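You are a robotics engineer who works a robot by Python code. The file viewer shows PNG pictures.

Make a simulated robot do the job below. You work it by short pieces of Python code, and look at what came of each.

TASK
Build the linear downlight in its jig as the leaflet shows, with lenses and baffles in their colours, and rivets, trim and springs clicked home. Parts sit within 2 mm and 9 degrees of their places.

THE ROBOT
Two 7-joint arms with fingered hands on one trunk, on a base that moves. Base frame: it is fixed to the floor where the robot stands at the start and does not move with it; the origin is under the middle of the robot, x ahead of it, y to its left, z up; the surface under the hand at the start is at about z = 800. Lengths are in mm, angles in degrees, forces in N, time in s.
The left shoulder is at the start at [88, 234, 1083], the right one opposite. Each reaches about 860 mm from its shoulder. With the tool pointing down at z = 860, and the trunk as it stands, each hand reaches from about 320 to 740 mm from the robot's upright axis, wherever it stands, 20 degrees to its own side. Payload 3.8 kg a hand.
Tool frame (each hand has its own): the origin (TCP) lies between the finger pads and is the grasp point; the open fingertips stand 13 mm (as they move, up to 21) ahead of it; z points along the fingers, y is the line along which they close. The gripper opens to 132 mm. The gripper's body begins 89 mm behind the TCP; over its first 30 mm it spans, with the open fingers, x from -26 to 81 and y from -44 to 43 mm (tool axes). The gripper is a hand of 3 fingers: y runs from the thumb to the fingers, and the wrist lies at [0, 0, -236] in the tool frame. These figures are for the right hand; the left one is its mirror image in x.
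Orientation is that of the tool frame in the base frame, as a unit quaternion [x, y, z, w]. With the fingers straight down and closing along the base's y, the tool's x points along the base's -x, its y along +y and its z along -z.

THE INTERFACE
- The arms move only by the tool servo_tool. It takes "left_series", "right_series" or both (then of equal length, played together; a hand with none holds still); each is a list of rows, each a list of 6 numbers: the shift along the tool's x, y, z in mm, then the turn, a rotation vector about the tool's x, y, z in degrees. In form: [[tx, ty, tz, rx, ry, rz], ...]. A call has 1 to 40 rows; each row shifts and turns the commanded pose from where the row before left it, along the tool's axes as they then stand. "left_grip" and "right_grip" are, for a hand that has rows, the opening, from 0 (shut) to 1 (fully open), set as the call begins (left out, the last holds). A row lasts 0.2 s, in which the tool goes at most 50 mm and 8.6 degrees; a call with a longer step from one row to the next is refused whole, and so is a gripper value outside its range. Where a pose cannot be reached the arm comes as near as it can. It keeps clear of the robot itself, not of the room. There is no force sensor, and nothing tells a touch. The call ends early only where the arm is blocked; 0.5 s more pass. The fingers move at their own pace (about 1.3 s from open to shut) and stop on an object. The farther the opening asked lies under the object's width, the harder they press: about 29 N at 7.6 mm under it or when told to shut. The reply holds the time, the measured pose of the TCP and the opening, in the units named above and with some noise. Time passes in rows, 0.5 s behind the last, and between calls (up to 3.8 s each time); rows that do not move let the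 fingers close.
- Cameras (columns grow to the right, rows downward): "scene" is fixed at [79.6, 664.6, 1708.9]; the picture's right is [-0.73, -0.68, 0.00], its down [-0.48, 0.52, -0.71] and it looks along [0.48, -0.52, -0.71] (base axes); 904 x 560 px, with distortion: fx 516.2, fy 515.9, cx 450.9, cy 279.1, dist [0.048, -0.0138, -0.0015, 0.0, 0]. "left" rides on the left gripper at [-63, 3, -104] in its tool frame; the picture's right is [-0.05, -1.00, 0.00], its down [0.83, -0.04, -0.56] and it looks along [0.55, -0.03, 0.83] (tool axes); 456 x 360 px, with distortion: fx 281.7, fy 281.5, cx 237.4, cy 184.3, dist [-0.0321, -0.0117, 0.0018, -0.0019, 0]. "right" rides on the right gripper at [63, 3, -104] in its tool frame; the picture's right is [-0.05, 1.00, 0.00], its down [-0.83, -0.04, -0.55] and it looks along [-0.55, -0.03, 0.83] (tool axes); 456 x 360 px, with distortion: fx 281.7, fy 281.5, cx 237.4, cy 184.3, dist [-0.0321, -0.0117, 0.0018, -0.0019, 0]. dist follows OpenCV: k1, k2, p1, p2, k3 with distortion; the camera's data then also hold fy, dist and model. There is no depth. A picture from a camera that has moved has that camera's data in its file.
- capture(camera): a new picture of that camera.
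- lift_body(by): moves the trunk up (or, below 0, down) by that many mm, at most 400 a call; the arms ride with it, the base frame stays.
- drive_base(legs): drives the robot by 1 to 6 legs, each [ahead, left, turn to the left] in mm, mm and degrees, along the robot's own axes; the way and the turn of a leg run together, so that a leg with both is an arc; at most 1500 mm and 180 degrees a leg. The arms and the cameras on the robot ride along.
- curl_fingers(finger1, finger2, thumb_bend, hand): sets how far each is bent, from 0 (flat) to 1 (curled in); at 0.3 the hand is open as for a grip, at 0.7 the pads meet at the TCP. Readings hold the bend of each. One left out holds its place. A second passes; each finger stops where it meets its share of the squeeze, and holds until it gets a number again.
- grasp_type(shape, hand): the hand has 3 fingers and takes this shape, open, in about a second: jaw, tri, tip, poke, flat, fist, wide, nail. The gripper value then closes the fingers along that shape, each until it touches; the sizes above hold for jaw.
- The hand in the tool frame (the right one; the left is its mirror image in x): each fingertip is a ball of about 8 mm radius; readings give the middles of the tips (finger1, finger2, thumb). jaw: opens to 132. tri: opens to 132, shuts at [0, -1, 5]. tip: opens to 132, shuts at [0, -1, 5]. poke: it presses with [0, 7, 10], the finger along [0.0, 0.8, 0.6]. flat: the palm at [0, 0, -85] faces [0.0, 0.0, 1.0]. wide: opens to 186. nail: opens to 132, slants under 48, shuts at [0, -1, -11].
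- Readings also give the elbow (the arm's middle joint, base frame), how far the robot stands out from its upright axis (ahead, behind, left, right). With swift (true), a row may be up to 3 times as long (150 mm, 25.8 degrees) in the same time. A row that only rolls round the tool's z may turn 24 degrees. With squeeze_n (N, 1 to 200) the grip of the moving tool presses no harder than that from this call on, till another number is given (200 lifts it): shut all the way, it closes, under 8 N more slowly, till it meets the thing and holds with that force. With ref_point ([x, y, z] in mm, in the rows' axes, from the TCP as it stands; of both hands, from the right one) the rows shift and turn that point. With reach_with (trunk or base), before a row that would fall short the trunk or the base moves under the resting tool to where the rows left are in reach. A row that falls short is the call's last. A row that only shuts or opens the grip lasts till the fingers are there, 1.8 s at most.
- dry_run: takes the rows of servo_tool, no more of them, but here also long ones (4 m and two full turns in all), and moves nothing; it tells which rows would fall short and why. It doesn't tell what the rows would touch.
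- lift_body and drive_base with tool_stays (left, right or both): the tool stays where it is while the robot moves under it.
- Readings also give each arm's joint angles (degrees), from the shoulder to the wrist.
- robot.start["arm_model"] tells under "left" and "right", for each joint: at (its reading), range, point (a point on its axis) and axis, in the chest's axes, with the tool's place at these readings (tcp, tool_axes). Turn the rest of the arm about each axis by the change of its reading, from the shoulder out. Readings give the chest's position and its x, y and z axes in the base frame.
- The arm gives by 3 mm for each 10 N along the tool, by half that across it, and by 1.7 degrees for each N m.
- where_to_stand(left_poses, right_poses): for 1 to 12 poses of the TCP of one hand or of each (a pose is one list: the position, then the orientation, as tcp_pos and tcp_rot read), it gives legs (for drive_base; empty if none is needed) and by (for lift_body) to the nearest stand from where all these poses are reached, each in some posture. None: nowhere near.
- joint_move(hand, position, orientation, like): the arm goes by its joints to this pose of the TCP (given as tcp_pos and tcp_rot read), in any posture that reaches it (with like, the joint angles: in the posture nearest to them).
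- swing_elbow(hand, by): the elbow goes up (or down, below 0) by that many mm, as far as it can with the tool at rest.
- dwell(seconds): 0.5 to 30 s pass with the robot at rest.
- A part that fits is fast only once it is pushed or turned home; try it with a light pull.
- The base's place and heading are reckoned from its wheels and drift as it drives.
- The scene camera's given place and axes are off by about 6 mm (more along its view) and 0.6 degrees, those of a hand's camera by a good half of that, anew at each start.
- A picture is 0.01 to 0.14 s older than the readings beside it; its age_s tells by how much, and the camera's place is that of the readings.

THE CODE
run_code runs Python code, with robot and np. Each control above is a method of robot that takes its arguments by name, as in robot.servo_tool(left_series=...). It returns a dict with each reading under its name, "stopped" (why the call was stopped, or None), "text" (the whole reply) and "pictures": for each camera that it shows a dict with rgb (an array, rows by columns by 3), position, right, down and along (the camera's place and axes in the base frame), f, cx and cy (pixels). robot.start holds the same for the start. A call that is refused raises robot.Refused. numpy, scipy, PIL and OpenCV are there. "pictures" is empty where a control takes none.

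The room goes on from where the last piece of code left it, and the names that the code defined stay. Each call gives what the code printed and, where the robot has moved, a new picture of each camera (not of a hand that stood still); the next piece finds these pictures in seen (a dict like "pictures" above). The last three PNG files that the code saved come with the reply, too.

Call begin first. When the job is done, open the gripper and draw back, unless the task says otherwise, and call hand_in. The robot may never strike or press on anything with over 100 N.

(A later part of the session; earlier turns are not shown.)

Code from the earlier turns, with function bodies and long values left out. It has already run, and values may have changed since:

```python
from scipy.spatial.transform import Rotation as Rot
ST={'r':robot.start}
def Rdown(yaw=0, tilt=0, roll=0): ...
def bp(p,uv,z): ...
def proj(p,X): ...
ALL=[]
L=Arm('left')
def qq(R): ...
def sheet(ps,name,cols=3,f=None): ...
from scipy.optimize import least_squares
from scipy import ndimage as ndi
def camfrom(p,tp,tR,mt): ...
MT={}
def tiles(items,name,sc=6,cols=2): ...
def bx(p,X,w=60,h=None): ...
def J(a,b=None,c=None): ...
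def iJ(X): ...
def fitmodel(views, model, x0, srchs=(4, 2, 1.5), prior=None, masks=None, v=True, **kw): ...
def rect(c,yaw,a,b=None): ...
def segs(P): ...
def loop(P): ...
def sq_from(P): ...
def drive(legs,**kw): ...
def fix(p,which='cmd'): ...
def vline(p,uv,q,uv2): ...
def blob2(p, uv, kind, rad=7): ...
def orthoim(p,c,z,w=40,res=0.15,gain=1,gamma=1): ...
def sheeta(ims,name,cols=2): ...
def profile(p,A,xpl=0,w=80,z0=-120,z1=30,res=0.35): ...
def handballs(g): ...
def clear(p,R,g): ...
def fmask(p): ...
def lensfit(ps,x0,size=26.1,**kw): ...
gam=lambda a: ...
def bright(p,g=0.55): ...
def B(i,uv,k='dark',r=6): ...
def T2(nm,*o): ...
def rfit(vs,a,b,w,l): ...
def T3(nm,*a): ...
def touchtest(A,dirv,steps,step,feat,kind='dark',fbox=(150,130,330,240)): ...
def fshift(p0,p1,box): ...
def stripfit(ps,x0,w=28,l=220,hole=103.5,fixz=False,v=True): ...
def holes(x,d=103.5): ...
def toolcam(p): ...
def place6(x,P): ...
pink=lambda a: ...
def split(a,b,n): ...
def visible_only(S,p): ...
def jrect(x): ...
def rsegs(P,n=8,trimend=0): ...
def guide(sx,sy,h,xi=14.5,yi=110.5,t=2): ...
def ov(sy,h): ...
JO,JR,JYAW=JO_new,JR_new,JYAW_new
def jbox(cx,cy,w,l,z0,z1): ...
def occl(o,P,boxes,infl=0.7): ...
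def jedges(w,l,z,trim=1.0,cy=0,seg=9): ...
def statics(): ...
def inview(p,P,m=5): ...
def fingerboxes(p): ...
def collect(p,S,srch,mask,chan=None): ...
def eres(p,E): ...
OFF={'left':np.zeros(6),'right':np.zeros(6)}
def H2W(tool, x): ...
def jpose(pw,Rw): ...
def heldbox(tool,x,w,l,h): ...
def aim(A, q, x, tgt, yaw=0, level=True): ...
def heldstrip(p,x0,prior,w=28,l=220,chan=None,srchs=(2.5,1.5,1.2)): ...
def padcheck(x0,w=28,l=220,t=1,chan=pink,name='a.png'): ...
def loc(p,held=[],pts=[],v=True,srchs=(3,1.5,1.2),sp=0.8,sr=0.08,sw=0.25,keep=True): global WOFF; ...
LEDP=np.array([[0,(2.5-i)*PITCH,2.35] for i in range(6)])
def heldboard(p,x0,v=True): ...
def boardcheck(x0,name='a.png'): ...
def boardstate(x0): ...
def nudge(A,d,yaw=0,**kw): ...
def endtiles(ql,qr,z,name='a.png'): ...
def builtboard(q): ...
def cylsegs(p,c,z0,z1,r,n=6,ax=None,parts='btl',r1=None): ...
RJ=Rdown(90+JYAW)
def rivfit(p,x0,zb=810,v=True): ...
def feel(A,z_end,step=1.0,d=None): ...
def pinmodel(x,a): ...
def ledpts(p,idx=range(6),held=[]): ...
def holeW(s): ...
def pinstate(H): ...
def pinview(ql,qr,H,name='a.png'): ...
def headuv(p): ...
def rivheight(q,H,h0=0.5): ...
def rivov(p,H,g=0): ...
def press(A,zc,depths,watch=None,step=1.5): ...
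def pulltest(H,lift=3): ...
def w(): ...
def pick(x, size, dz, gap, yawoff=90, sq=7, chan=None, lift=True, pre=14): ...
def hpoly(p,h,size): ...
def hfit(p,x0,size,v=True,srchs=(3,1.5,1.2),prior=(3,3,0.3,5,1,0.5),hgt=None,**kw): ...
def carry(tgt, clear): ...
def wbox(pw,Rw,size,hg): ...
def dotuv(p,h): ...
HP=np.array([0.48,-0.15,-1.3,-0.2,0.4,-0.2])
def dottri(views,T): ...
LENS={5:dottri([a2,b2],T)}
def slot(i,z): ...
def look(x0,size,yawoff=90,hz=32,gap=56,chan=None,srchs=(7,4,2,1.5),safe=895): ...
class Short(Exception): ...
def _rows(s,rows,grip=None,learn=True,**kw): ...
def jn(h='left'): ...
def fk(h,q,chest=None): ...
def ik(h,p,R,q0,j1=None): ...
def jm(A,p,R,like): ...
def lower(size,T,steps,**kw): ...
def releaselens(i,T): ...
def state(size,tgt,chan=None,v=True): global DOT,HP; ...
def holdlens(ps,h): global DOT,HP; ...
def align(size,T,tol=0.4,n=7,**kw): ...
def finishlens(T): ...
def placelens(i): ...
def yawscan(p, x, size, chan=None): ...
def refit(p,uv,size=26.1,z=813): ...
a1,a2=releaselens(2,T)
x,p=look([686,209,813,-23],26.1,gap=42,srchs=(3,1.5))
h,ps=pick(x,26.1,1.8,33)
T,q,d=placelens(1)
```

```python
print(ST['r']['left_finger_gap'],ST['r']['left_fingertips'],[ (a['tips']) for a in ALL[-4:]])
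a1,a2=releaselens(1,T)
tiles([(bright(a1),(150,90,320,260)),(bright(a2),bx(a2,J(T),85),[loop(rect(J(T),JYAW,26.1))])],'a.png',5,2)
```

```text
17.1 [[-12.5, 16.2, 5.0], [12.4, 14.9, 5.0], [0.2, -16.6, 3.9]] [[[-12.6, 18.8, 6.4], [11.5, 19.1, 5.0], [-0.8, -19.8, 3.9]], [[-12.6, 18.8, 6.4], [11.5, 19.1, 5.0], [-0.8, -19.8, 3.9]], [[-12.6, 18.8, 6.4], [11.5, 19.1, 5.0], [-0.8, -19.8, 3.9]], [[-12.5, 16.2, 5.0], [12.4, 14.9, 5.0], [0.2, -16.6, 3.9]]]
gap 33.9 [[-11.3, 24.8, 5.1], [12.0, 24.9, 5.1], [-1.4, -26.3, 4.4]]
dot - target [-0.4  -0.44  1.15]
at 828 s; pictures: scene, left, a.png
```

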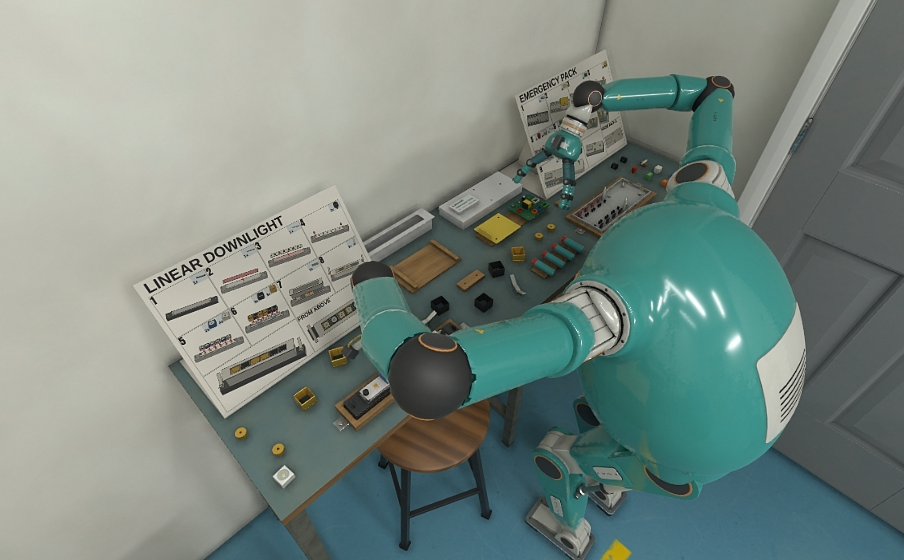

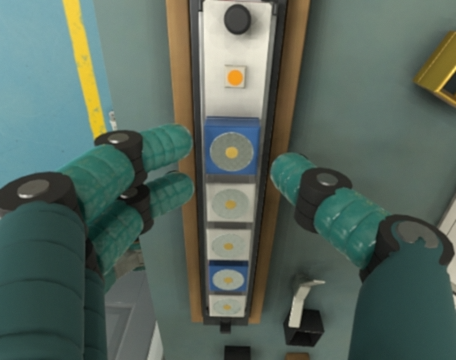

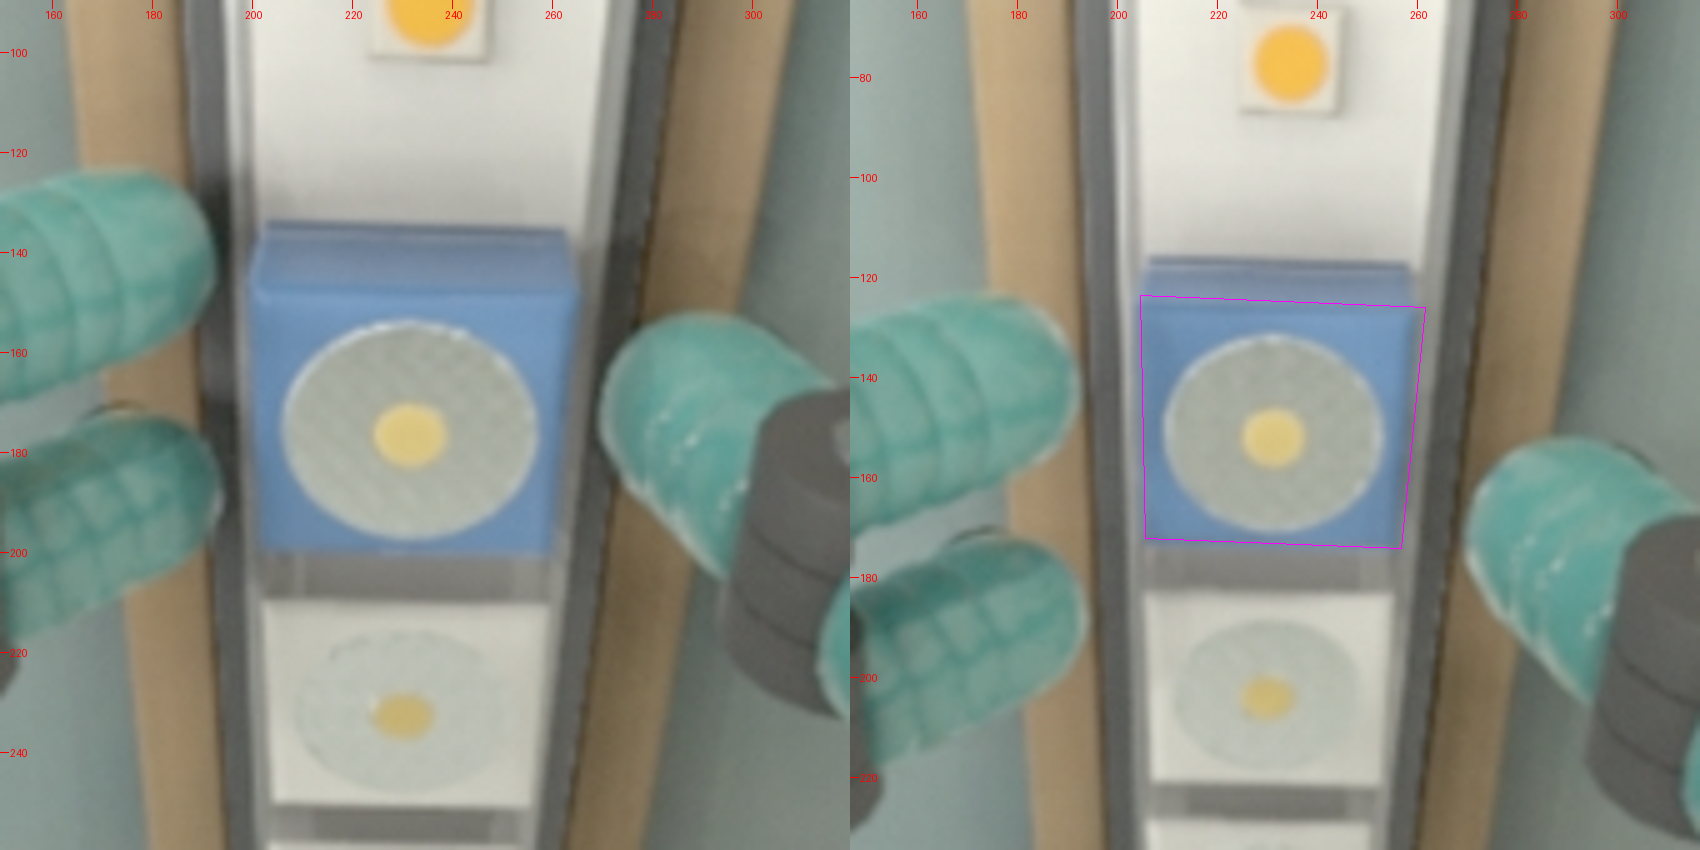

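```python
L.go([L.p[0],L.p[1],900],RJ,grip=50/132,q=True);L.go([555,570,900],RJ,q=True);L.go([555,570,865],RJ);jn()
p=fix(L.snap())
im=p['rgb'].astype(float);s=(im[...,0]+im[...,1])/2-im[...,2]
lab,n=ndi.label(s>35)
for k in range(1,n+1):
    m=lab==k
    if 20<m.sum()<400:
        v,u=ndi.center_of_mass(m);print(m.sum(),round(u),round(v),bp(p,(u,v),814))
```

```text
l cmd [554.97 570.   864.93] meas-cmd [-0.37  0.   -0.83] rot [-0.15  0.    0.02] gap 49.6 t 831.7
[57.7, 124.1, -66.5, 86.0, -54.0, 64.4, -25.9] [311.3, 442.6, 1214.2]
138 452 117 [680.46 579.04 814.  ]
105 254 127 [567.03 570.96 814.  ]
101 96 137 [475.56 564.39 814.  ]
264 355 331 [679.14 354.04 814.  ]
32 251 358 [575.35 298.95 814.  ]
at 832 s; pictures: scene, left
```

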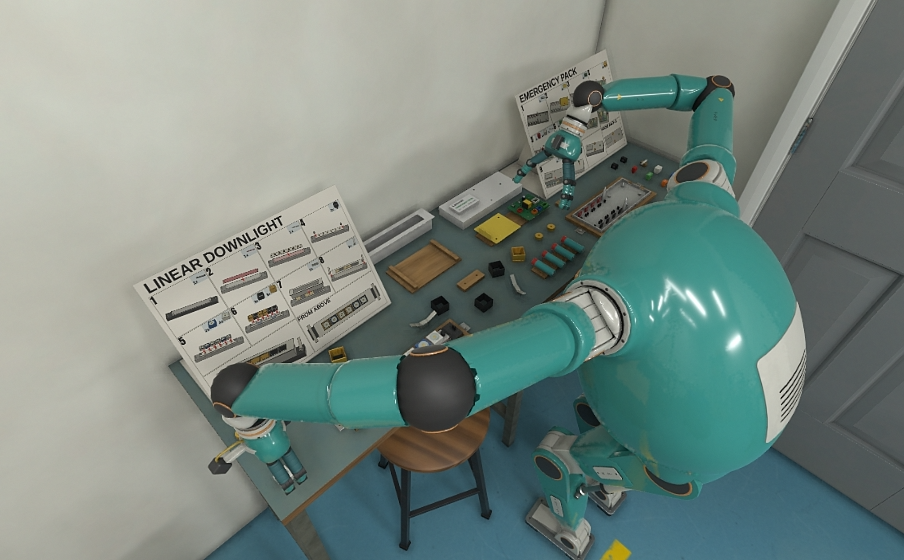

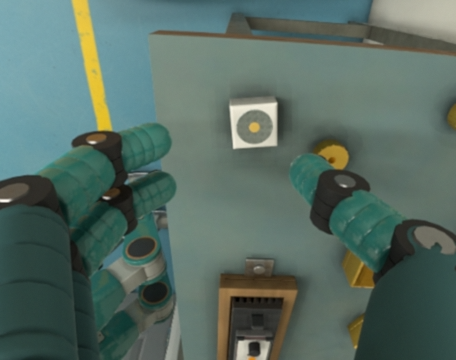

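```python
x=refit(p,(254,127));print(bp(p,(332,157),808))
assert abs(x[3])<12
L.go([x[0],x[1],850],Rdown(x[3]+90),q=True)
h,ps=pick(x,26.1,1.8,33,sq=6);holdlens(ps,h)
assert 19<ST['r']['left_finger_gap']<27 and abs(HP[3])<3
T,q,d=placelens(0)
tiles([(bright(toolcam(ps[3])),(150,90,320,260),[hpoly(0,HP,26.1)]),(bright(q),(150,90,320,260))],'a.png',5,2)
```

```text
fit [566.97 570.94   4.6 ] n 86 med|r| 0.05
[617.71 548.78 808.  ]
gap 33.5 [[-12.2, 23.8, 4.8], [11.4, 24.6, 4.8], [-0.2, -24.6, 3.7]]
fit [567.12 570.83   4.5 ] n 103 med|r| 0.12
fit [566.65 570.42   4.48] n 113 med|r| 0.09
part in tool [ 0.37 -0.49  1.8 ] yaw -0.02539389080656651
fit [566.58 570.34   4.42] n 113 med|r| 0.15
part in tool [ 0.08 -0.42  1.8 ]
gap 21.5 [[-12.3, 19.6, 5.1], [12.0, 19.4, 4.9], [0.9, -20.7, 4.2]]
fit [ 0.42 -0.47 -2.2   0.24 -0.37  0.02] n 115 med|r| 0.07
fit [ 0.48 -0.19 -1.68  0.02  0.36  0.36] n 112 med|r| 0.06
gap 21.5
fit [ 0.47  0.   -1.31  0.02  0.48  0.39] n 113 med|r| 0.11
HP [ 0.44  0.06 -1.3   0.02  0.    0.  ] edge fit [ 0.47  0.   -1.31  0.02  0.48  0.39]
[57.3, 125.0, -46.3, 124.3, -69.4, 63.6, 21.3] [313.1, 435.1, 1221.8]
err [ 0.6   0.26 18.39  0.13 -0.03 -0.01] | slip px [0.13 0.02] | off [0.55 0.23 0.4 ]
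err [ 0.29 -0.23  4.28 -0.3   0.06 -0.01] | slip px [-0.02 -0.  ] | off [ 0.83 -0.03  0.49]
err [ 0.39 -0.12  1.62 -0.31  0.07 -0.01] | slip px [0.01 0.03] | off [0.94 0.08 0.5 ]
err [ 0.08 -1.15 -1.01 -0.3   0.06 -0.01] | slip px [-0.83  1.85] | off [ 0.93 -0.02  0.59]
at 852 s; pictures: scene, left, a.png
```

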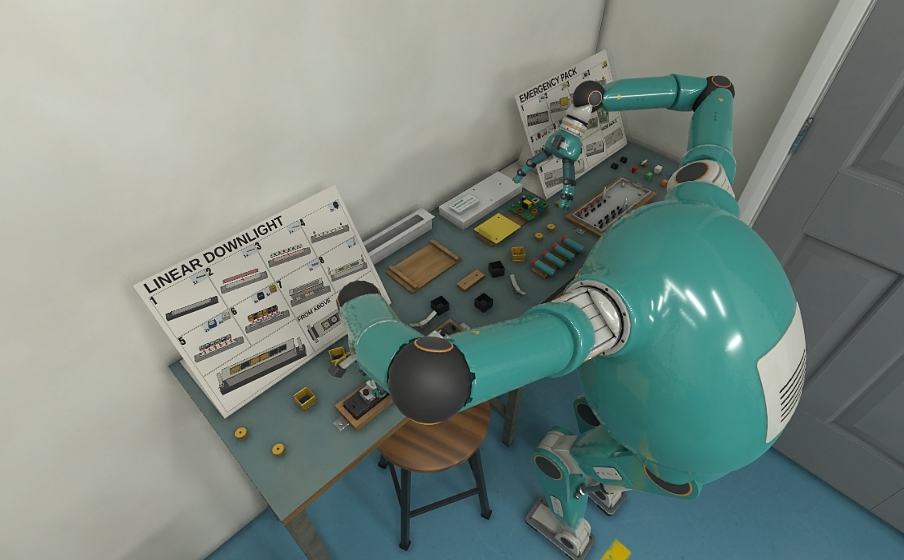

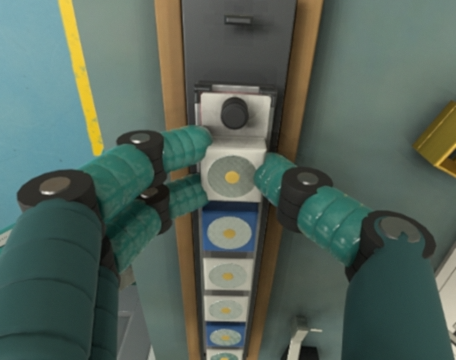

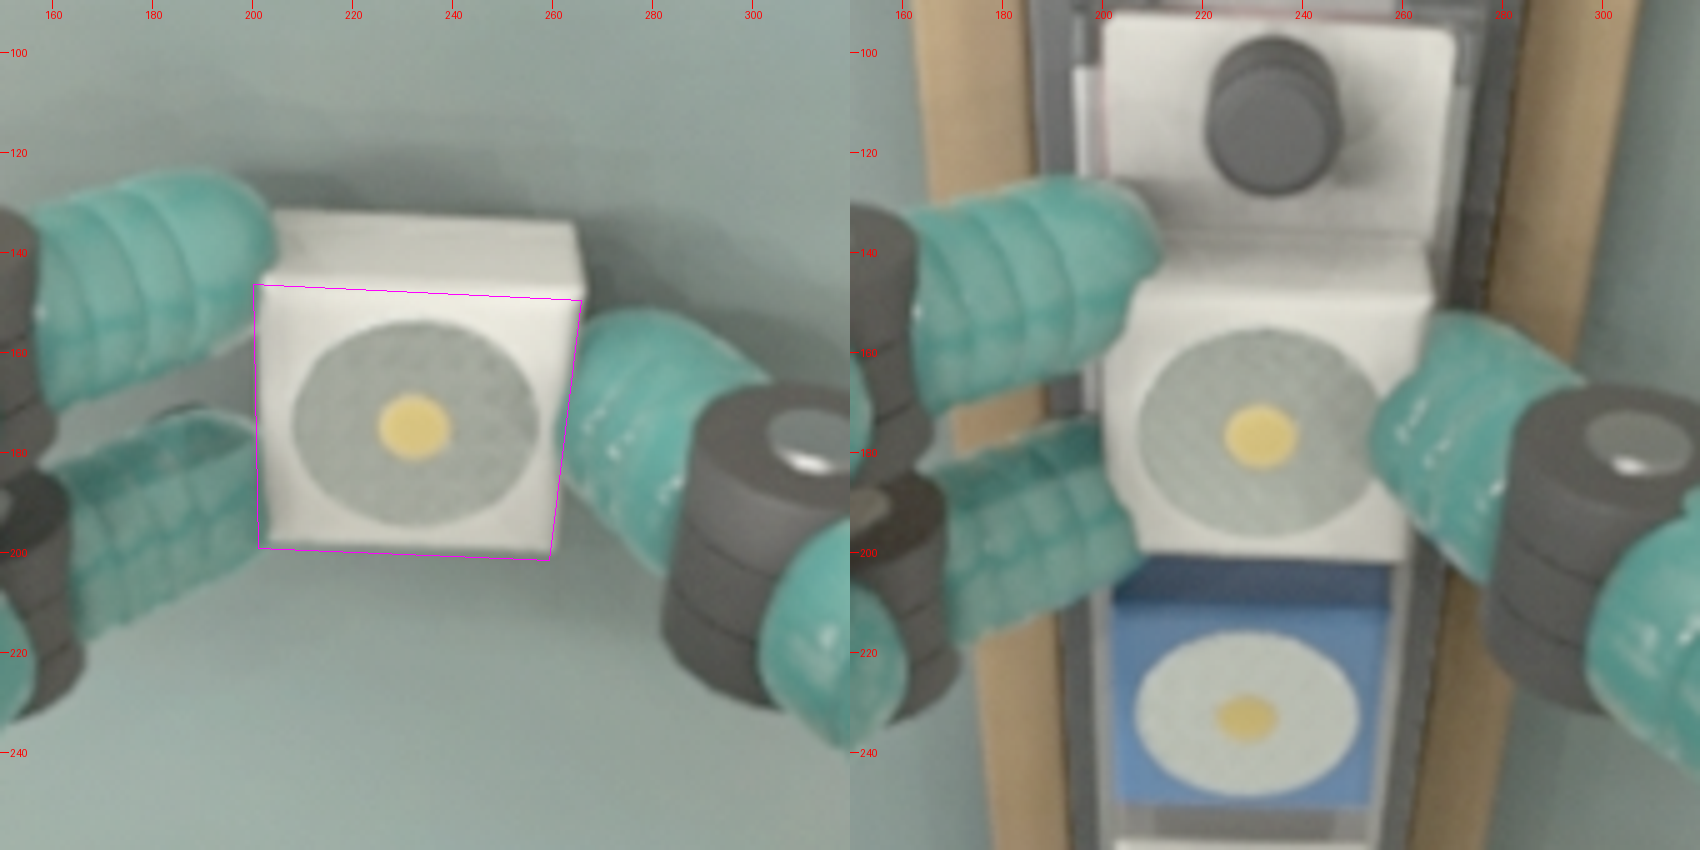

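```python
a1,a2=releaselens(0,T)
L.grip(90,n=3)
V=[]
for jy,tilt,z in ((40,0,60),(-30,0,60),(-10,25,60),(-70,25,60)):
    L.go(J(0,jy,z),Rdown(90+JYAW,tilt),q=True);p=fix(L.snap());V.append(loc(p))
for i in range(6):
    Tt=np.r_[LEDP[i][:2],15.65];X=J(Tt+[0,0,1.1]);vs=[v for v in V if inview(v,X,12)[0] and not fmask(v)[int(proj(v,X)[1]),int(proj(v,X)[0])]]
    print(i,len(vs),end=' ');LENS[i]=dottri(vs,Tt)
sheet([bright(v) for v in V],'a.png',2)
```

```text
gap 33.1 [[-11.5, 23.8, 4.8], [12.4, 24.3, 5.7], [-0.2, -26.7, 4.4]]
dot - target [ 0.04 -0.36  1.15]
gap 90.5 [[-12.3, 51.6, 5.6], [11.8, 53.9, 6.1], [0.2, -54.0, 4.6]]
loc l [ 1.25 -0.52  0.23 -0.04 -0.01 -0.28] wood [0.07 0.02 0.09] sd [0.09 0.47 0.14] n 665 med 0.09
loc l [ 1.19 -0.94 -0.05 -0.02 -0.    0.13] wood [0.04 0.02 0.07] sd [0.09 0.37 0.15] n 557 med 0.09
loc l [ 1.2   0.69  0.47  0.08 -0.02  0.09] wood [0.07 0.02 0.05] sd [0.1  0.57 0.14] n 441 med 0.11
loc l [ 1.67  0.39 -0.29  0.02 -0.02  0.11] wood [0.1  0.02 0.06] sd [0.1  0.39 0.14] n 348 med 0.09
0 1 dot - target [ 0.14 -1.27  1.2 ] res [-0. -0.]
1 1 dot - target [ 0.1  -1.09  1.41] res [-0.  0.]
2 3 dot - target [ 0.38 -0.67  0.06] res [ 0.01 -1.17  0.02  0.1  -0.04  0.69]
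3 3 dot - target [ 0.12 -1.05  0.29] res [ 0.02 -0.78  0.01  0.12 -0.04  0.5 ]
4 4 dot - target [ 0.73 -0.51  1.  ] res [ 0.01 -0.71  0.01 -0.58 -0.03  0.15 -0.01  0.72]
5 4 dot - target [ 0.75 -0.2   0.86] res [-0.03 -0.41  0.05 -0.27  0.    0.01 -0.03  0.49]
at 863 s; pictures: scene, left, a.png
```

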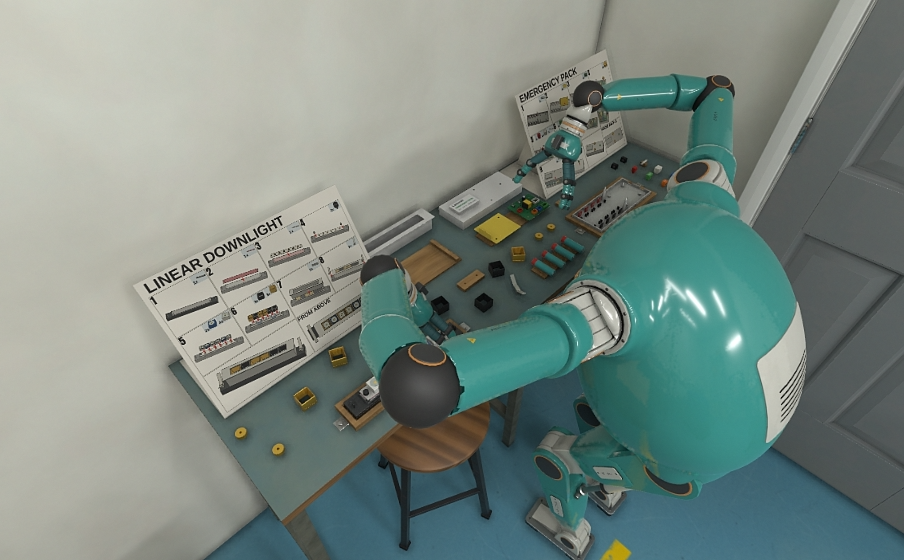

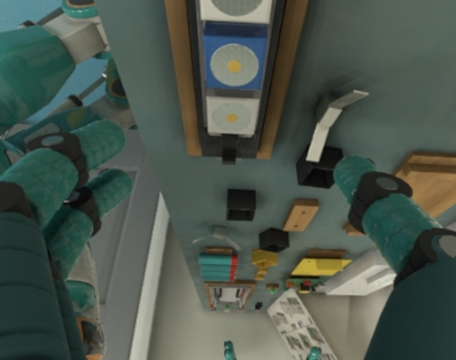

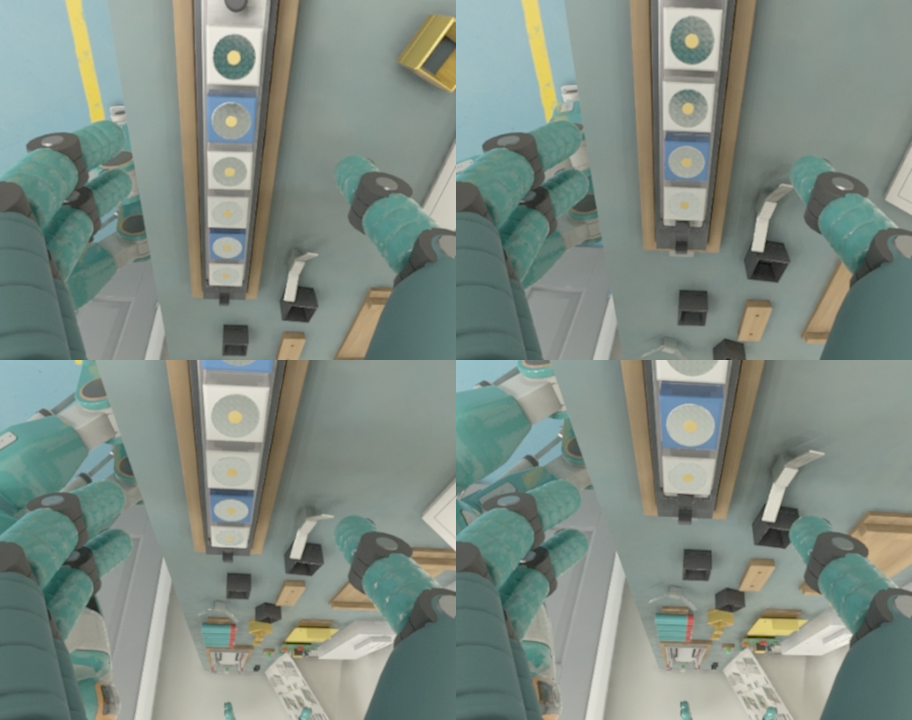

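```python
V=V[:2]
for jy,z in ((-75,45),(-10,45),(45,45),(80,45),(115,45)):
    L.go(J(0,jy,z),RJ,q=True);p=fix(L.snap());V.append(p)
DZ=16.8;LOK=list(range(6))
def dotobs(p,idx,held=[],q=None):
    h=p['hand'];q=q or camfrom(p,p['cmd'][0]+OFF[h][:3],p['cmd'][1],MT[h]);o={}
    for i in idx:
        X=J(np.r_[LENS[i][:2],DZ])
        if not inview(q,X,16)[0]:continue
        if len(held) and occl(q['position'],X+np.array([[0,0,0],[0,4,0],[0,-4,0],[4,0,0],[-4,0,0]]),held).any():continue
        uv=proj(q,X);rad=max(6,1300/np.linalg.norm(X-q['position']))
        b=blob2(p,uv,'yellow',rad);im=p['rgb'][int(round(b[1])),int(round(b[0]))].astype(float)
        if np.linalg.norm(b-uv)<4 and (im[0]+im[1])/2-im[2]>25:o[i]=b
    return o
OB=[dotobs(p,range(6)) for p in V];print([list(o) for o in OB])
Q0=[loc(p,v=False) for p in V]
# bundle: views' own registrations as priors, dots shared
def mkq(p,x):
    tp=p['cmd'][0]+x[:3];tR=Rot.from_rotvec(np.radians(x[3:6]))*p['cmd'][1];return camfrom(p,tp,tR,MT[p['hand']])
def fb(z):
    D=z[:18].reshape(6,3);r=[(D[:,2]-DZ)/0.5]
    for k,p in enumerate(V):
        x=z[18+6*k:24+6*k];q=mkq(p,x);e=eres(q,Q0[k]['E']);r.append(np.sign(e)*np.sqrt(np.log1p((e/0.4)**2))*0.5)
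        r.append(x/np.array([1,1,1,.1,.1,.2]))
        for i,u in OB[k].items():r.append((proj(q,J(D[i]))-u)/0.15)
    return np.concatenate(r)
z0=np.r_[np.array([np.r_[LENS[i][:2],DZ] for i in range(6)]).ravel(),np.concatenate([q['off'] for q in Q0])]
s=least_squares(fb,z0);D=s.x[:18].reshape(6,3);sd=np.sqrt(np.diag(np.linalg.inv(s.jac.T@s.jac)))[:18].reshape(6,3)
for i in range(6):print(i,D[i]-np.r_[LEDP[i][:2],0],sd[i])
print(s.x[18:].reshape(-1,6))
for k,p in enumerate(V):
    q=mkq(p,s.x[18+6*k:24+6*k]);print(k,{i:(proj(q,J(D[i]))-u).round(2).tolist() for i,u in OB[k].items()})
```

```text
[[0, 1, 2, 3, 4, 5], [2, 3, 4, 5], [4, 5], [1, 2, 3, 4, 5], [0, 1, 2, 3, 4, 5], [0, 1, 2, 3, 4, 5], [0, 1, 2, 3, 4, 5]]
0 [ 0.22 -0.62 16.35] [0.04 0.18 0.27]
1 [ 0.12 -0.64 16.4 ] [0.04 0.18 0.22]
2 [ 0.39 -0.29 16.59] [0.04 0.2  0.21]
3 [ 0.1  -0.46 16.72] [0.04 0.23 0.21]
4 [ 0.71 -0.61 16.76] [0.04 0.25 0.22]
5 [ 0.71  0.12 16.93] [0.05 0.3  0.24]
[[ 1.3   0.26  0.26 -0.14  0.   -0.3 ]
 [ 1.2  -0.65 -0.06 -0.07 -0.01  0.12]
 [ 1.69  0.15  0.34 -0.06  0.03  0.11]
 [ 0.51  0.46  0.8   0.03 -0.02  0.05]
 [ 0.55 -0.37  0.57  0.11  0.    0.07]
 [ 0.4  -0.01  0.76  0.17 -0.01  0.04]
 [ 0.29 -0.23 -0.86  0.05 -0.13 -0.03]]
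0 {0: [0.13, -0.03], 1: [0.02, -0.01], 2: [-0.02, 0.01], 3: [-0.03, -0.01], 4: [-0.01, 0.01], 5: [-0.06, 0.09]}
1 {2: [0.07, 0.01], 3: [-0.02, -0.04], 4: [-0.04, 0.02], 5: [-0.02, -0.01]}
2 {4: [0.09, -0.04], 5: [-0.0, 0.01]}
3 {1: [0.05, -0.03], 2: [-0.02, -0.02], 3: [-0.04, 0.06], 4: [-0.05, 0.07], 5: [0.03, -0.04]}
4 {0: [0.08, -0.0], 1: [0.03, 0.04], 2: [-0.05, -0.01], 3: [0.05, 0.02], 4: [-0.01, 0.02], 5: [-0.04, -0.07]}
5 {0: [-0.01, 0.04], 1: [-0.04, 0.04], 2: [0.1, -0.04], 3: [0.06, -0.06], 4: [-0.01, -0.03], 5: [-0.01, 0.01]}
6 {0: [-0.25, 0.01], 1: [-0.08, -0.04], 2: [-0.08, 0.06], 3: [-0.01, 0.03], 4: [0.01, -0.05], 5: [0.11, -0.0]}
at 870 s; pictures: scene, left
```

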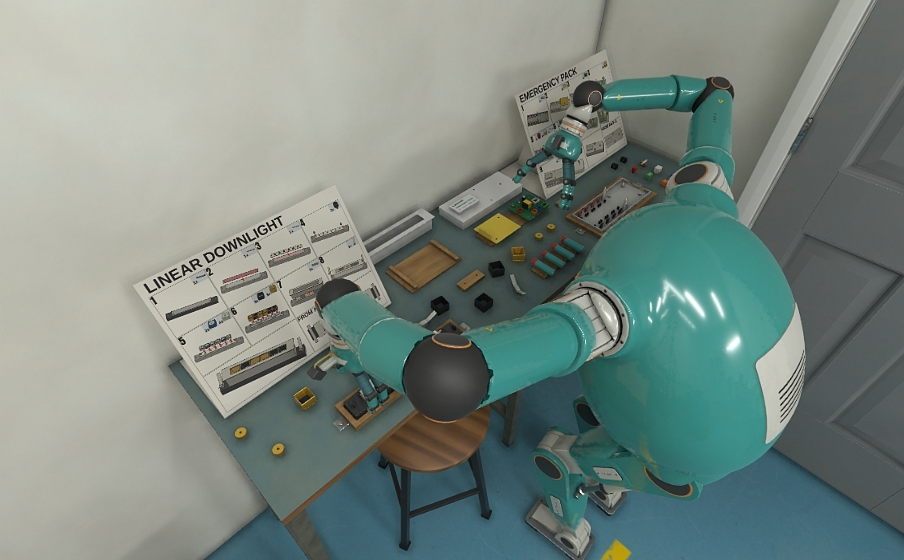

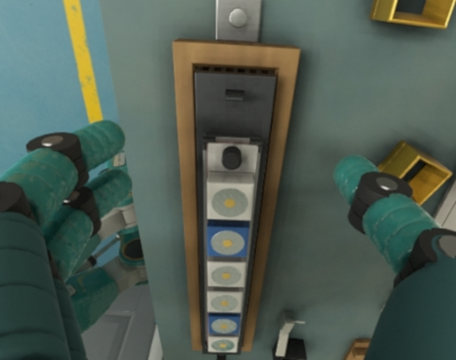

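```python
for i in range(6):LENS[i]=D[i].copy()
VQ=[mkq(p,s.x[18+6*k:24+6*k]) for k,p in enumerate(V)]
LYAW={}
for i in range(6):
    c=J(np.r_[D[i][:2],D[i][2]-1.1]);vs=[q for q in VQ if inview(q,c,40)[0] and np.linalg.norm(c-q['position'])<170]
    xx=lensfit(vs,[c[0],c[1],c[2],JYAW],srchs=(1.5,1.2),v=False);LYAW[i]=xx[3]-JYAW;print(i,len(vs),iJ(xx[:3])-D[i],round(LYAW[i],2))
x,p=look([571,20,823.7,-2.7],30.2,gap=50,chan=gam,srchs=(6,3,1.5),hz=30);jn()
tiles([(bright(p,0.45),bx(p,x[:3],75)),(bright(p,0.45),bx(p,x[:3],75),[loop(rect(x[:3],x[3],30.2)),loop(rect(x[:3]-[0,0,24],x[3],30.2))])],'a.png',6,2)
```

```text
0 4 [-0.06 -0.1  -1.1 ] 0.56
1 3 [-0.11 -0.26 -1.1 ] 0.54
2 4 [-0.06 -0.03 -1.1 ] 1.11
3 2 [-0.05 -0.14 -1.1 ] 0.38
4 3 [ 0.27 -0.31 -1.1 ] 0.77
5 1 [ 0.01 -0.13 -1.1 ] 0.29
fit [570.5   18.63  -3.32] n 80 med|r| 0.26
[95.9, 57.4, -58.8, 133.9, -90.4, 98.1, 94.4] [576.7, 317.3, 1049.0]
at 875 s; pictures: scene, left, a.png
```

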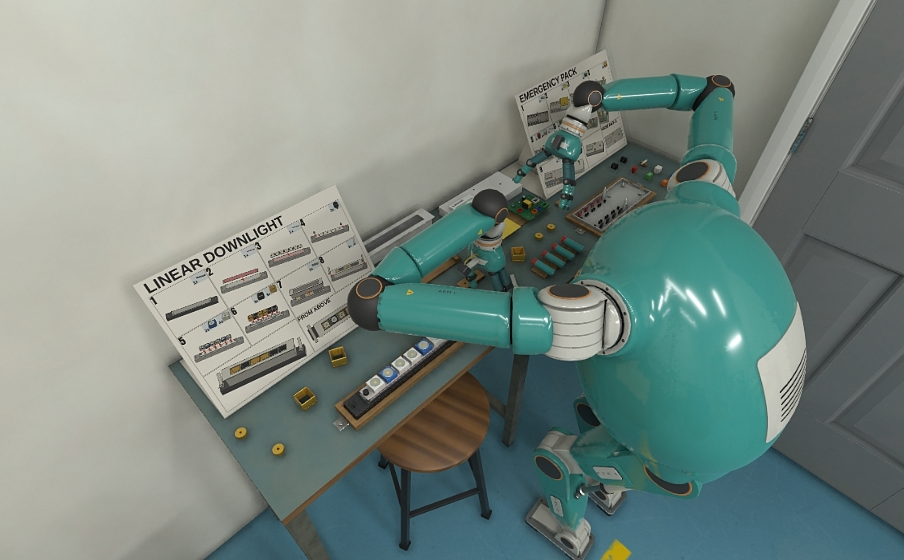

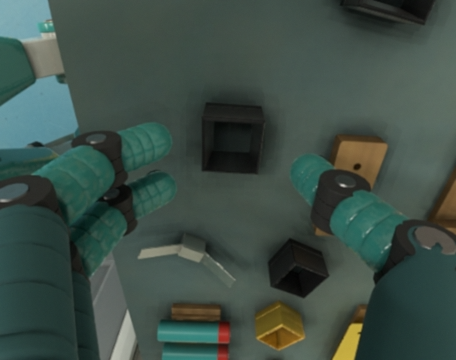

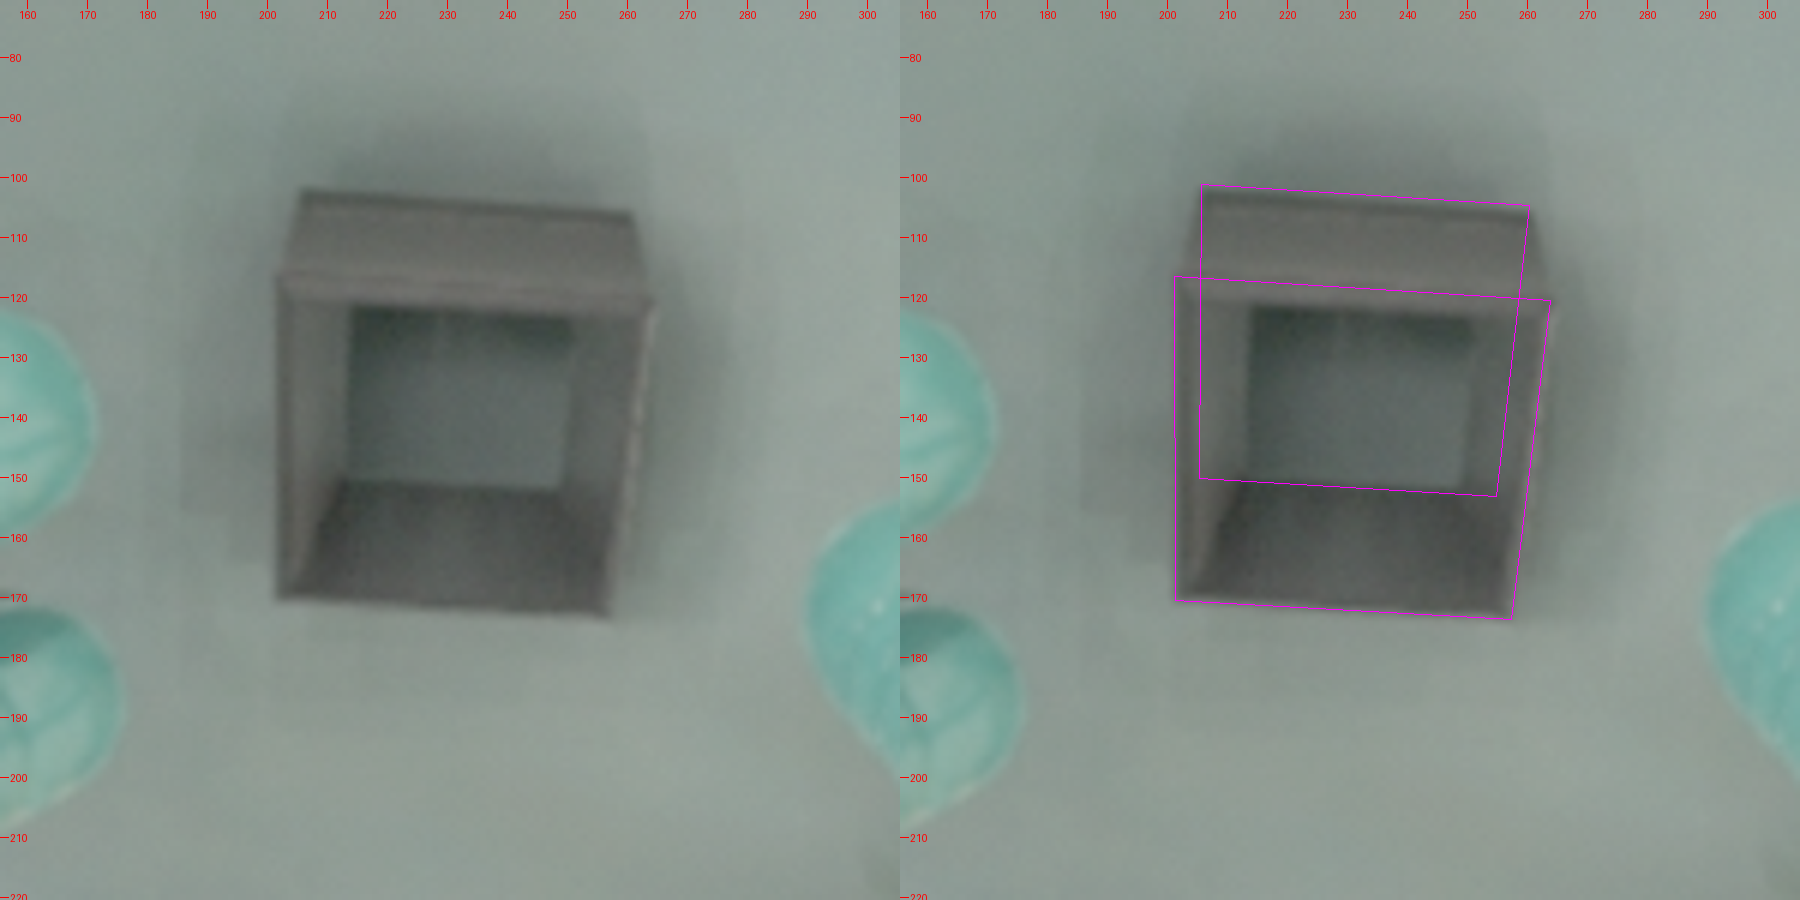

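```python
def bfit(p,x0,chan=None,**kw):
    # baffle on the table: top outline plus the near foot edge
    x0=np.array(x0,float)
    def mod(x,q):
        P=rect([x[0],x[1],x0[2]],x[2],30.2);S=segs(P);o=np.array(q['position'])
        k=int(np.argmin([np.linalg.norm((a+b)/2-o) for a,b in S]));a,b=S[k]
        return [s_ for j,s_ in enumerate(S) if j!=k or chan is None]+[(a-[0,0,23.6],b-[0,0,23.6])]
    x=fitmodel([p],mod,x0[[0,1,3]],masks=[fmask(p)],**({} if chan is None else dict(chan=chan)),**kw)
    return np.array([x[0],x[1],x0[2],x[2]])
def pickb(x,chan=None,yawoff=90,ox=1.0,dz=-2.0,gap=38,sq=5):
    kw={} if chan is None else dict(chan=chan)
    def pos(x):
        R=Rdown(x[3]+yawoff);return np.array([x[0],x[1],x[2]+dz])+R.apply([-ox,0.5,0]),R
    tg,R=pos(x);L.grip(gap,n=3)
    L.go([tg[0],tg[1],x[2]+13.3+4],R,step=10,q=True)
    p=fix(L.snap());x=bfit(p,x,chan,srchs=(3,1.5));tg,R=pos(x)
    L.go([tg[0],tg[1],L.p[2]],R,learn=False,q=True)
    L.go(tg,R,step=5,learn=False,q=True)
    p1=fix(L.snap());x1=bfit(p1,x,chan,srchs=(3,1.5))
    e=R.inv().apply(x1[:3]-L.p);print('part in tool',e,'yaw',x1[3]-x[3])
    if abs(e[0]-ox)>0.5:
        L.go(L.p+R.apply([0.7*(e[0]-ox),0,0]),R,learn=False,q=True);p1=fix(L.snap());x1=bfit(p1,x1,chan,srchs=(3,1.5));print('part in tool',R.inv().apply(x1[:3]-L.p))
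    L.grip(25.5,n=6,squeeze_n=sq)
    p2=fix(L.snap());h2=hfit(p2,[0,-ox,-dz,0,0,0],30.2,prior=(3,3,0.1,5,0.3,0.3),**kw)
    L.by([0,0,12],step=4,learn=False,q=True)
    p3=fix(L.snap());h3=hfit(p3,h2,30.2,prior=(3,3,0.1,5,0.5,0.5),**kw)
    print('gap',ST['r']['left_finger_gap'])
    return h3,[p,p1,p2,p3]
def hpoly2(h,size=30.2,hg=24):
    s=size/2;C=np.array([[-s,-s,0],[s,-s,0],[s,s,0],[-s,s,0]]);return [loop(place6(h,C)),place6(h,C-[0,0,hg])[2:]]
x=bfit(p,x,gam,srchs=(2,1.5))
HP,ps=pickb(x,gam)
tiles([(bright(p,0.45),(160,110,310,260)) for p in ps[1:]]+[(bright(toolcam(ps[3]),0.45),(160,110,310,260),hpoly2(HP))],'a.png',6,2)
```

```text
fit [570.47  18.44  -3.41] n 104 med|r| 0.29
gap 37.9 [[-11.9, 27.6, 4.5], [12.6, 27.4, 5.3], [-0.5, -27.4, 3.7]]
fit [570.61  18.12  -4.05] n 113 med|r| 0.4
fit [570.62  18.63  -3.39] n 100 med|r| 0.33
part in tool [ 0.49 -0.48 -2.  ] yaw 0.6614384433493923
fit [570.56  18.95  -3.33] n 105 med|r| 0.35
part in tool [ 0.53 -0.4  -2.  ]
gap 28.7 [[-11.7, 23.1, 4.3], [11.7, 22.0, 5.0], [-0.5, -22.3, 4.0]]
fit [ 0.68 -2.47 -0.03  0.31  2.51  0.95] n 119 med|r| 0.12
fit [ 0.74 -2.43 -0.08  0.45  2.13  1.17] n 125 med|r| 0.13
gap 28.7
at 884 s; pictures: scene, left, a.png
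```

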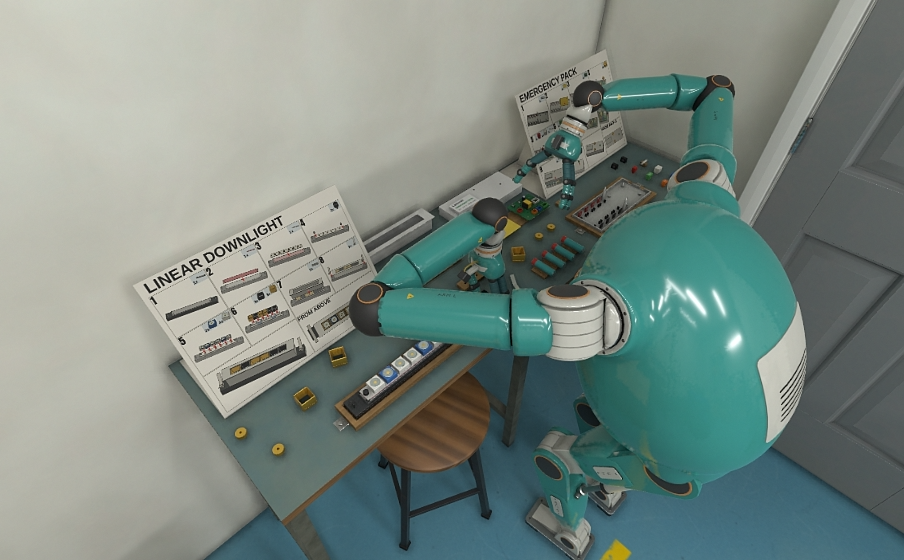

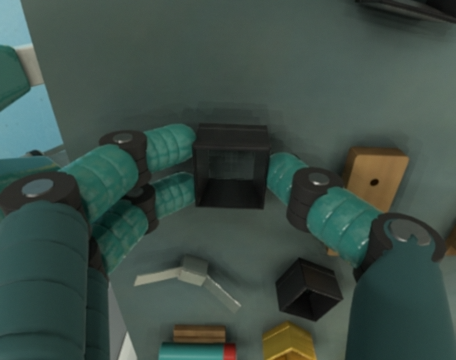

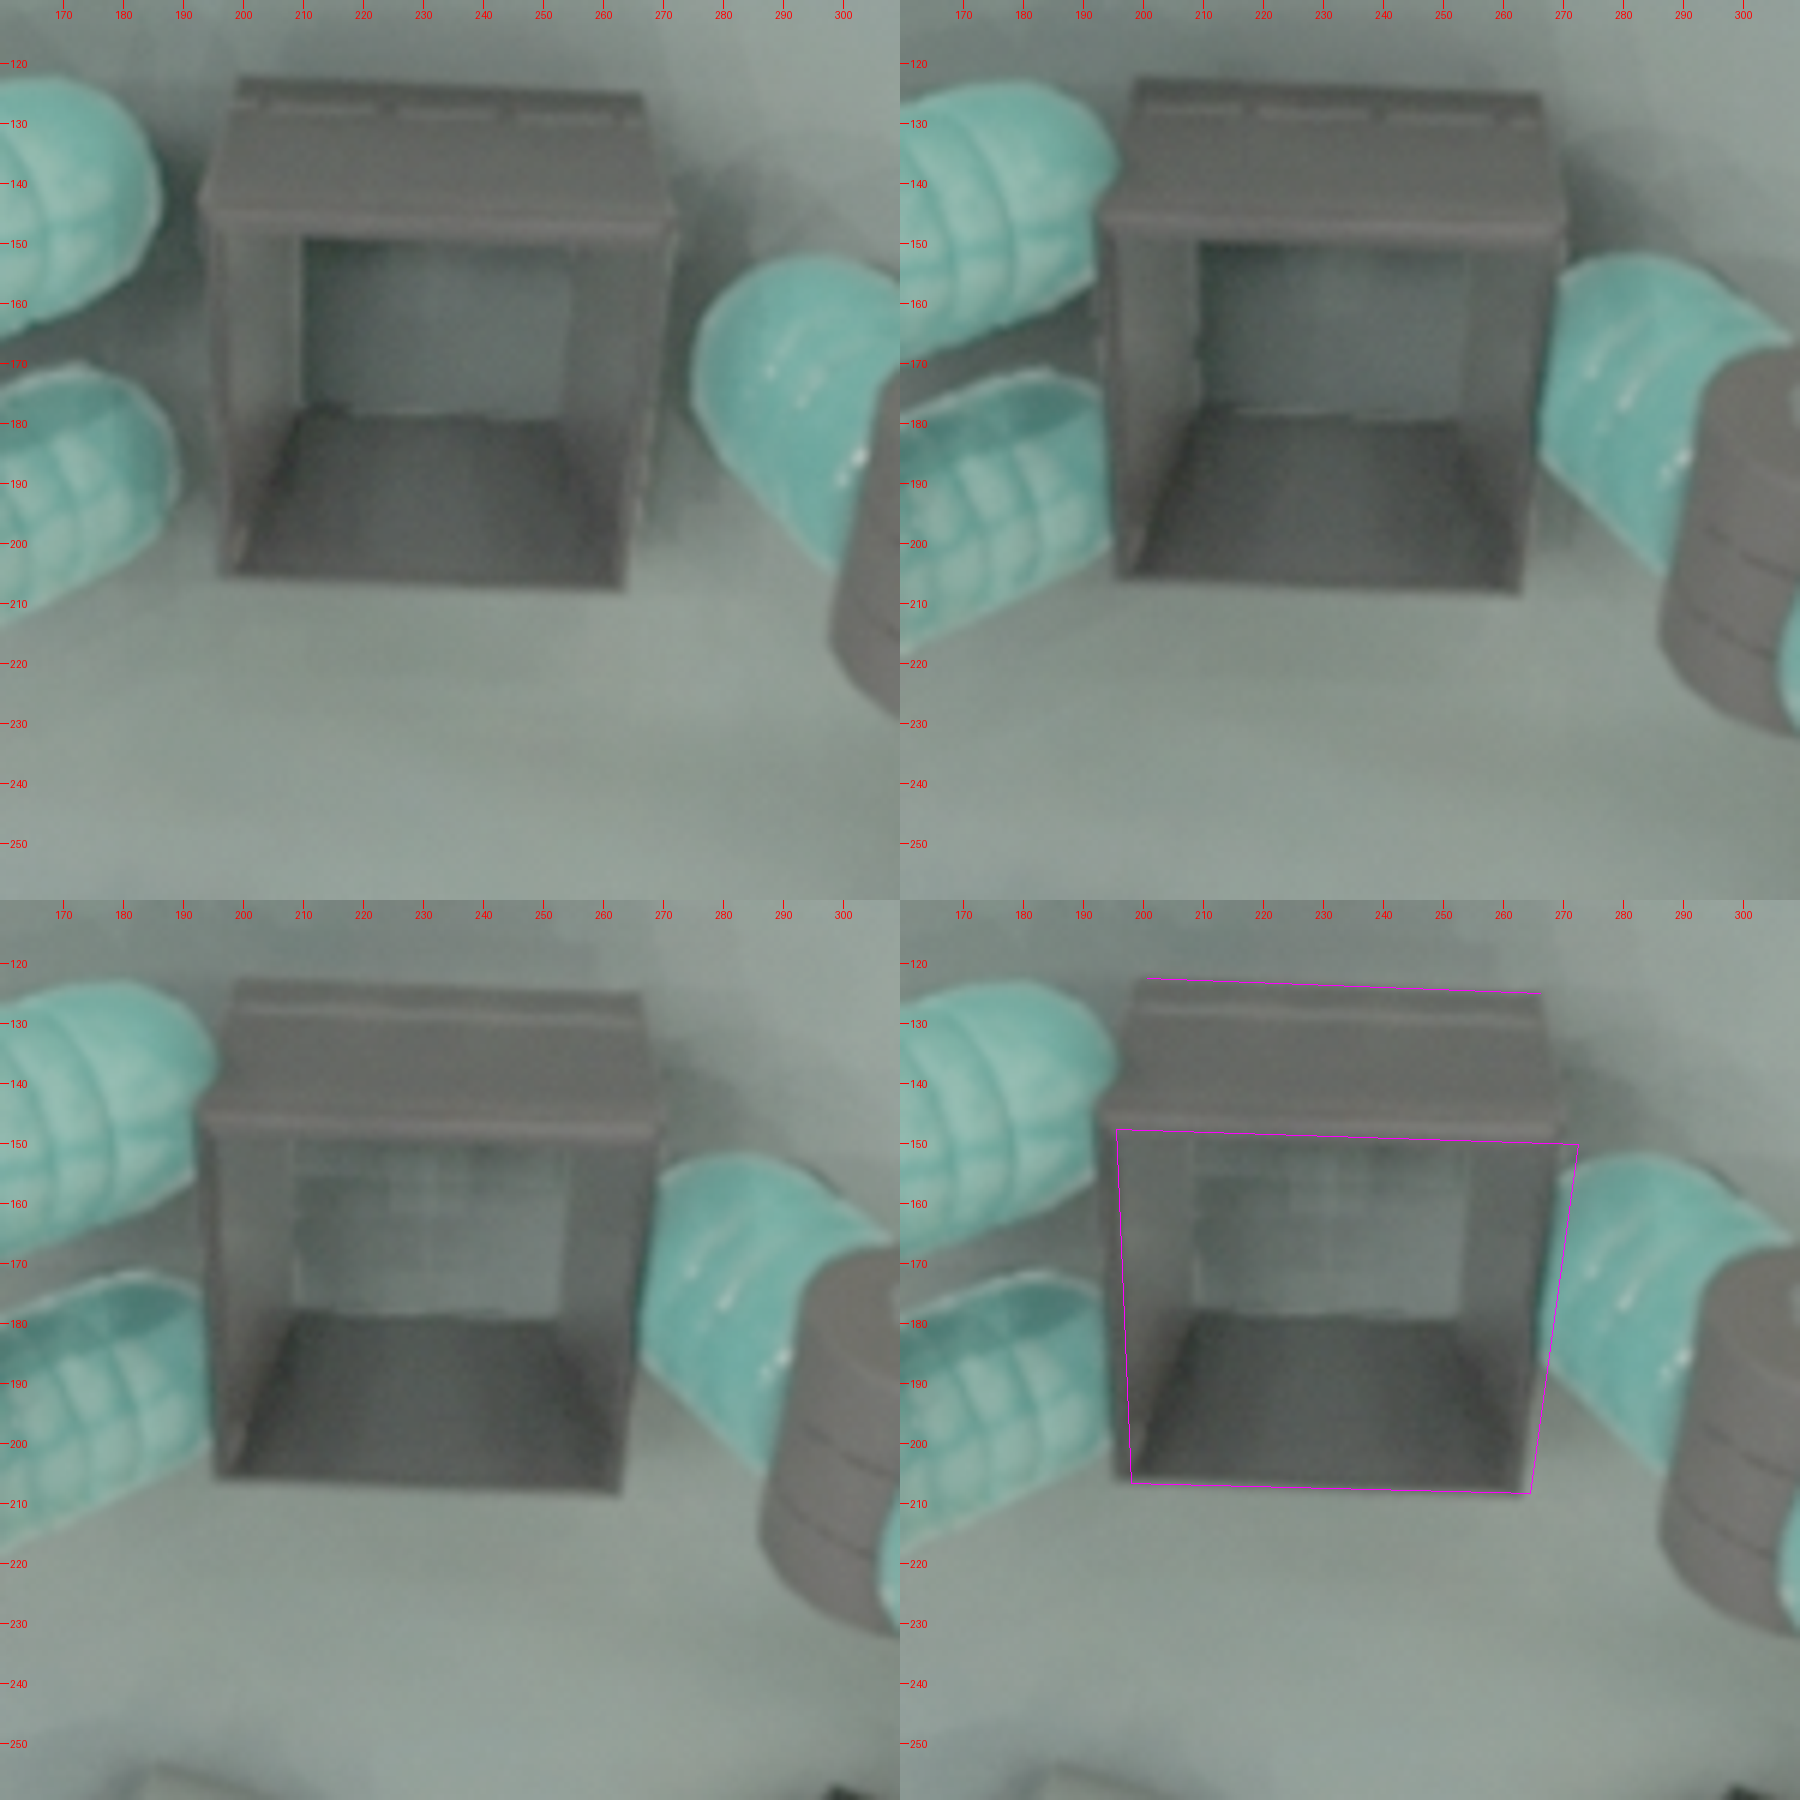

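```python
def bsegs(x,sh):
    top,hg,bot,ap,dp,inn=sh;C=lambda s,z:place6(x,np.array([[-s/2,-s/2,z],[s/2,-s/2,z],[s/2,s/2,z],[-s/2,s/2,z]]))
    P=C(top,0);Q=C(bot,-hg);A=C(ap,-dp);I=C(inn,0)
    m=lambda a,b,t:a+(b-a)*t
    return [(P[0],P[1]),(P[1],P[2]),(P[3],P[0]),(Q[2],Q[3]),(Q[2],P[2]),(A[0],A[1]),(A[1],m(A[1],A[2],.6)),(A[0],m(A[0],A[3],.6)),(m(I[2],I[3],.2),m(I[2],I[3],.8))]
for p in ps[1:]:
    t=toolcam(p)
    z=fitmodel([t],lambda z,_:bsegs([z[0],z[1],2.0,z[2],0,0],z[3:]),[0.3,-0.6,0.3,30.2,23.7,30.2,21,19.5,27.2],srchs=(3,2,1.5),prior=[3,3,3,1,0.01,1,3,0.01,2],chan=gam)
SH=z[3:];hh=[z[0],z[1],2.0,z[2],0,0]
tiles([(bright(t,0.45),(160,110,310,260),[np.array(s_) for s_ in bsegs(hh,SH)])],'a.png',8,2)
```

```text
fit [ 0.27  0.02  0.53 30.44 23.7  28.78 21.14 19.5  26.4 ] n 175 med|r| 0.1
fit [-0.51 -0.31  0.45 30.27 23.7  29.3  22.45 19.5  26.94] n 181 med|r| 0.15
fit [-0.42 -0.31  0.55 30.22 23.7  29.17 21.9  19.5  27.27] n 184 med|r| 0.13
at 884 s; pictures: a.png
```

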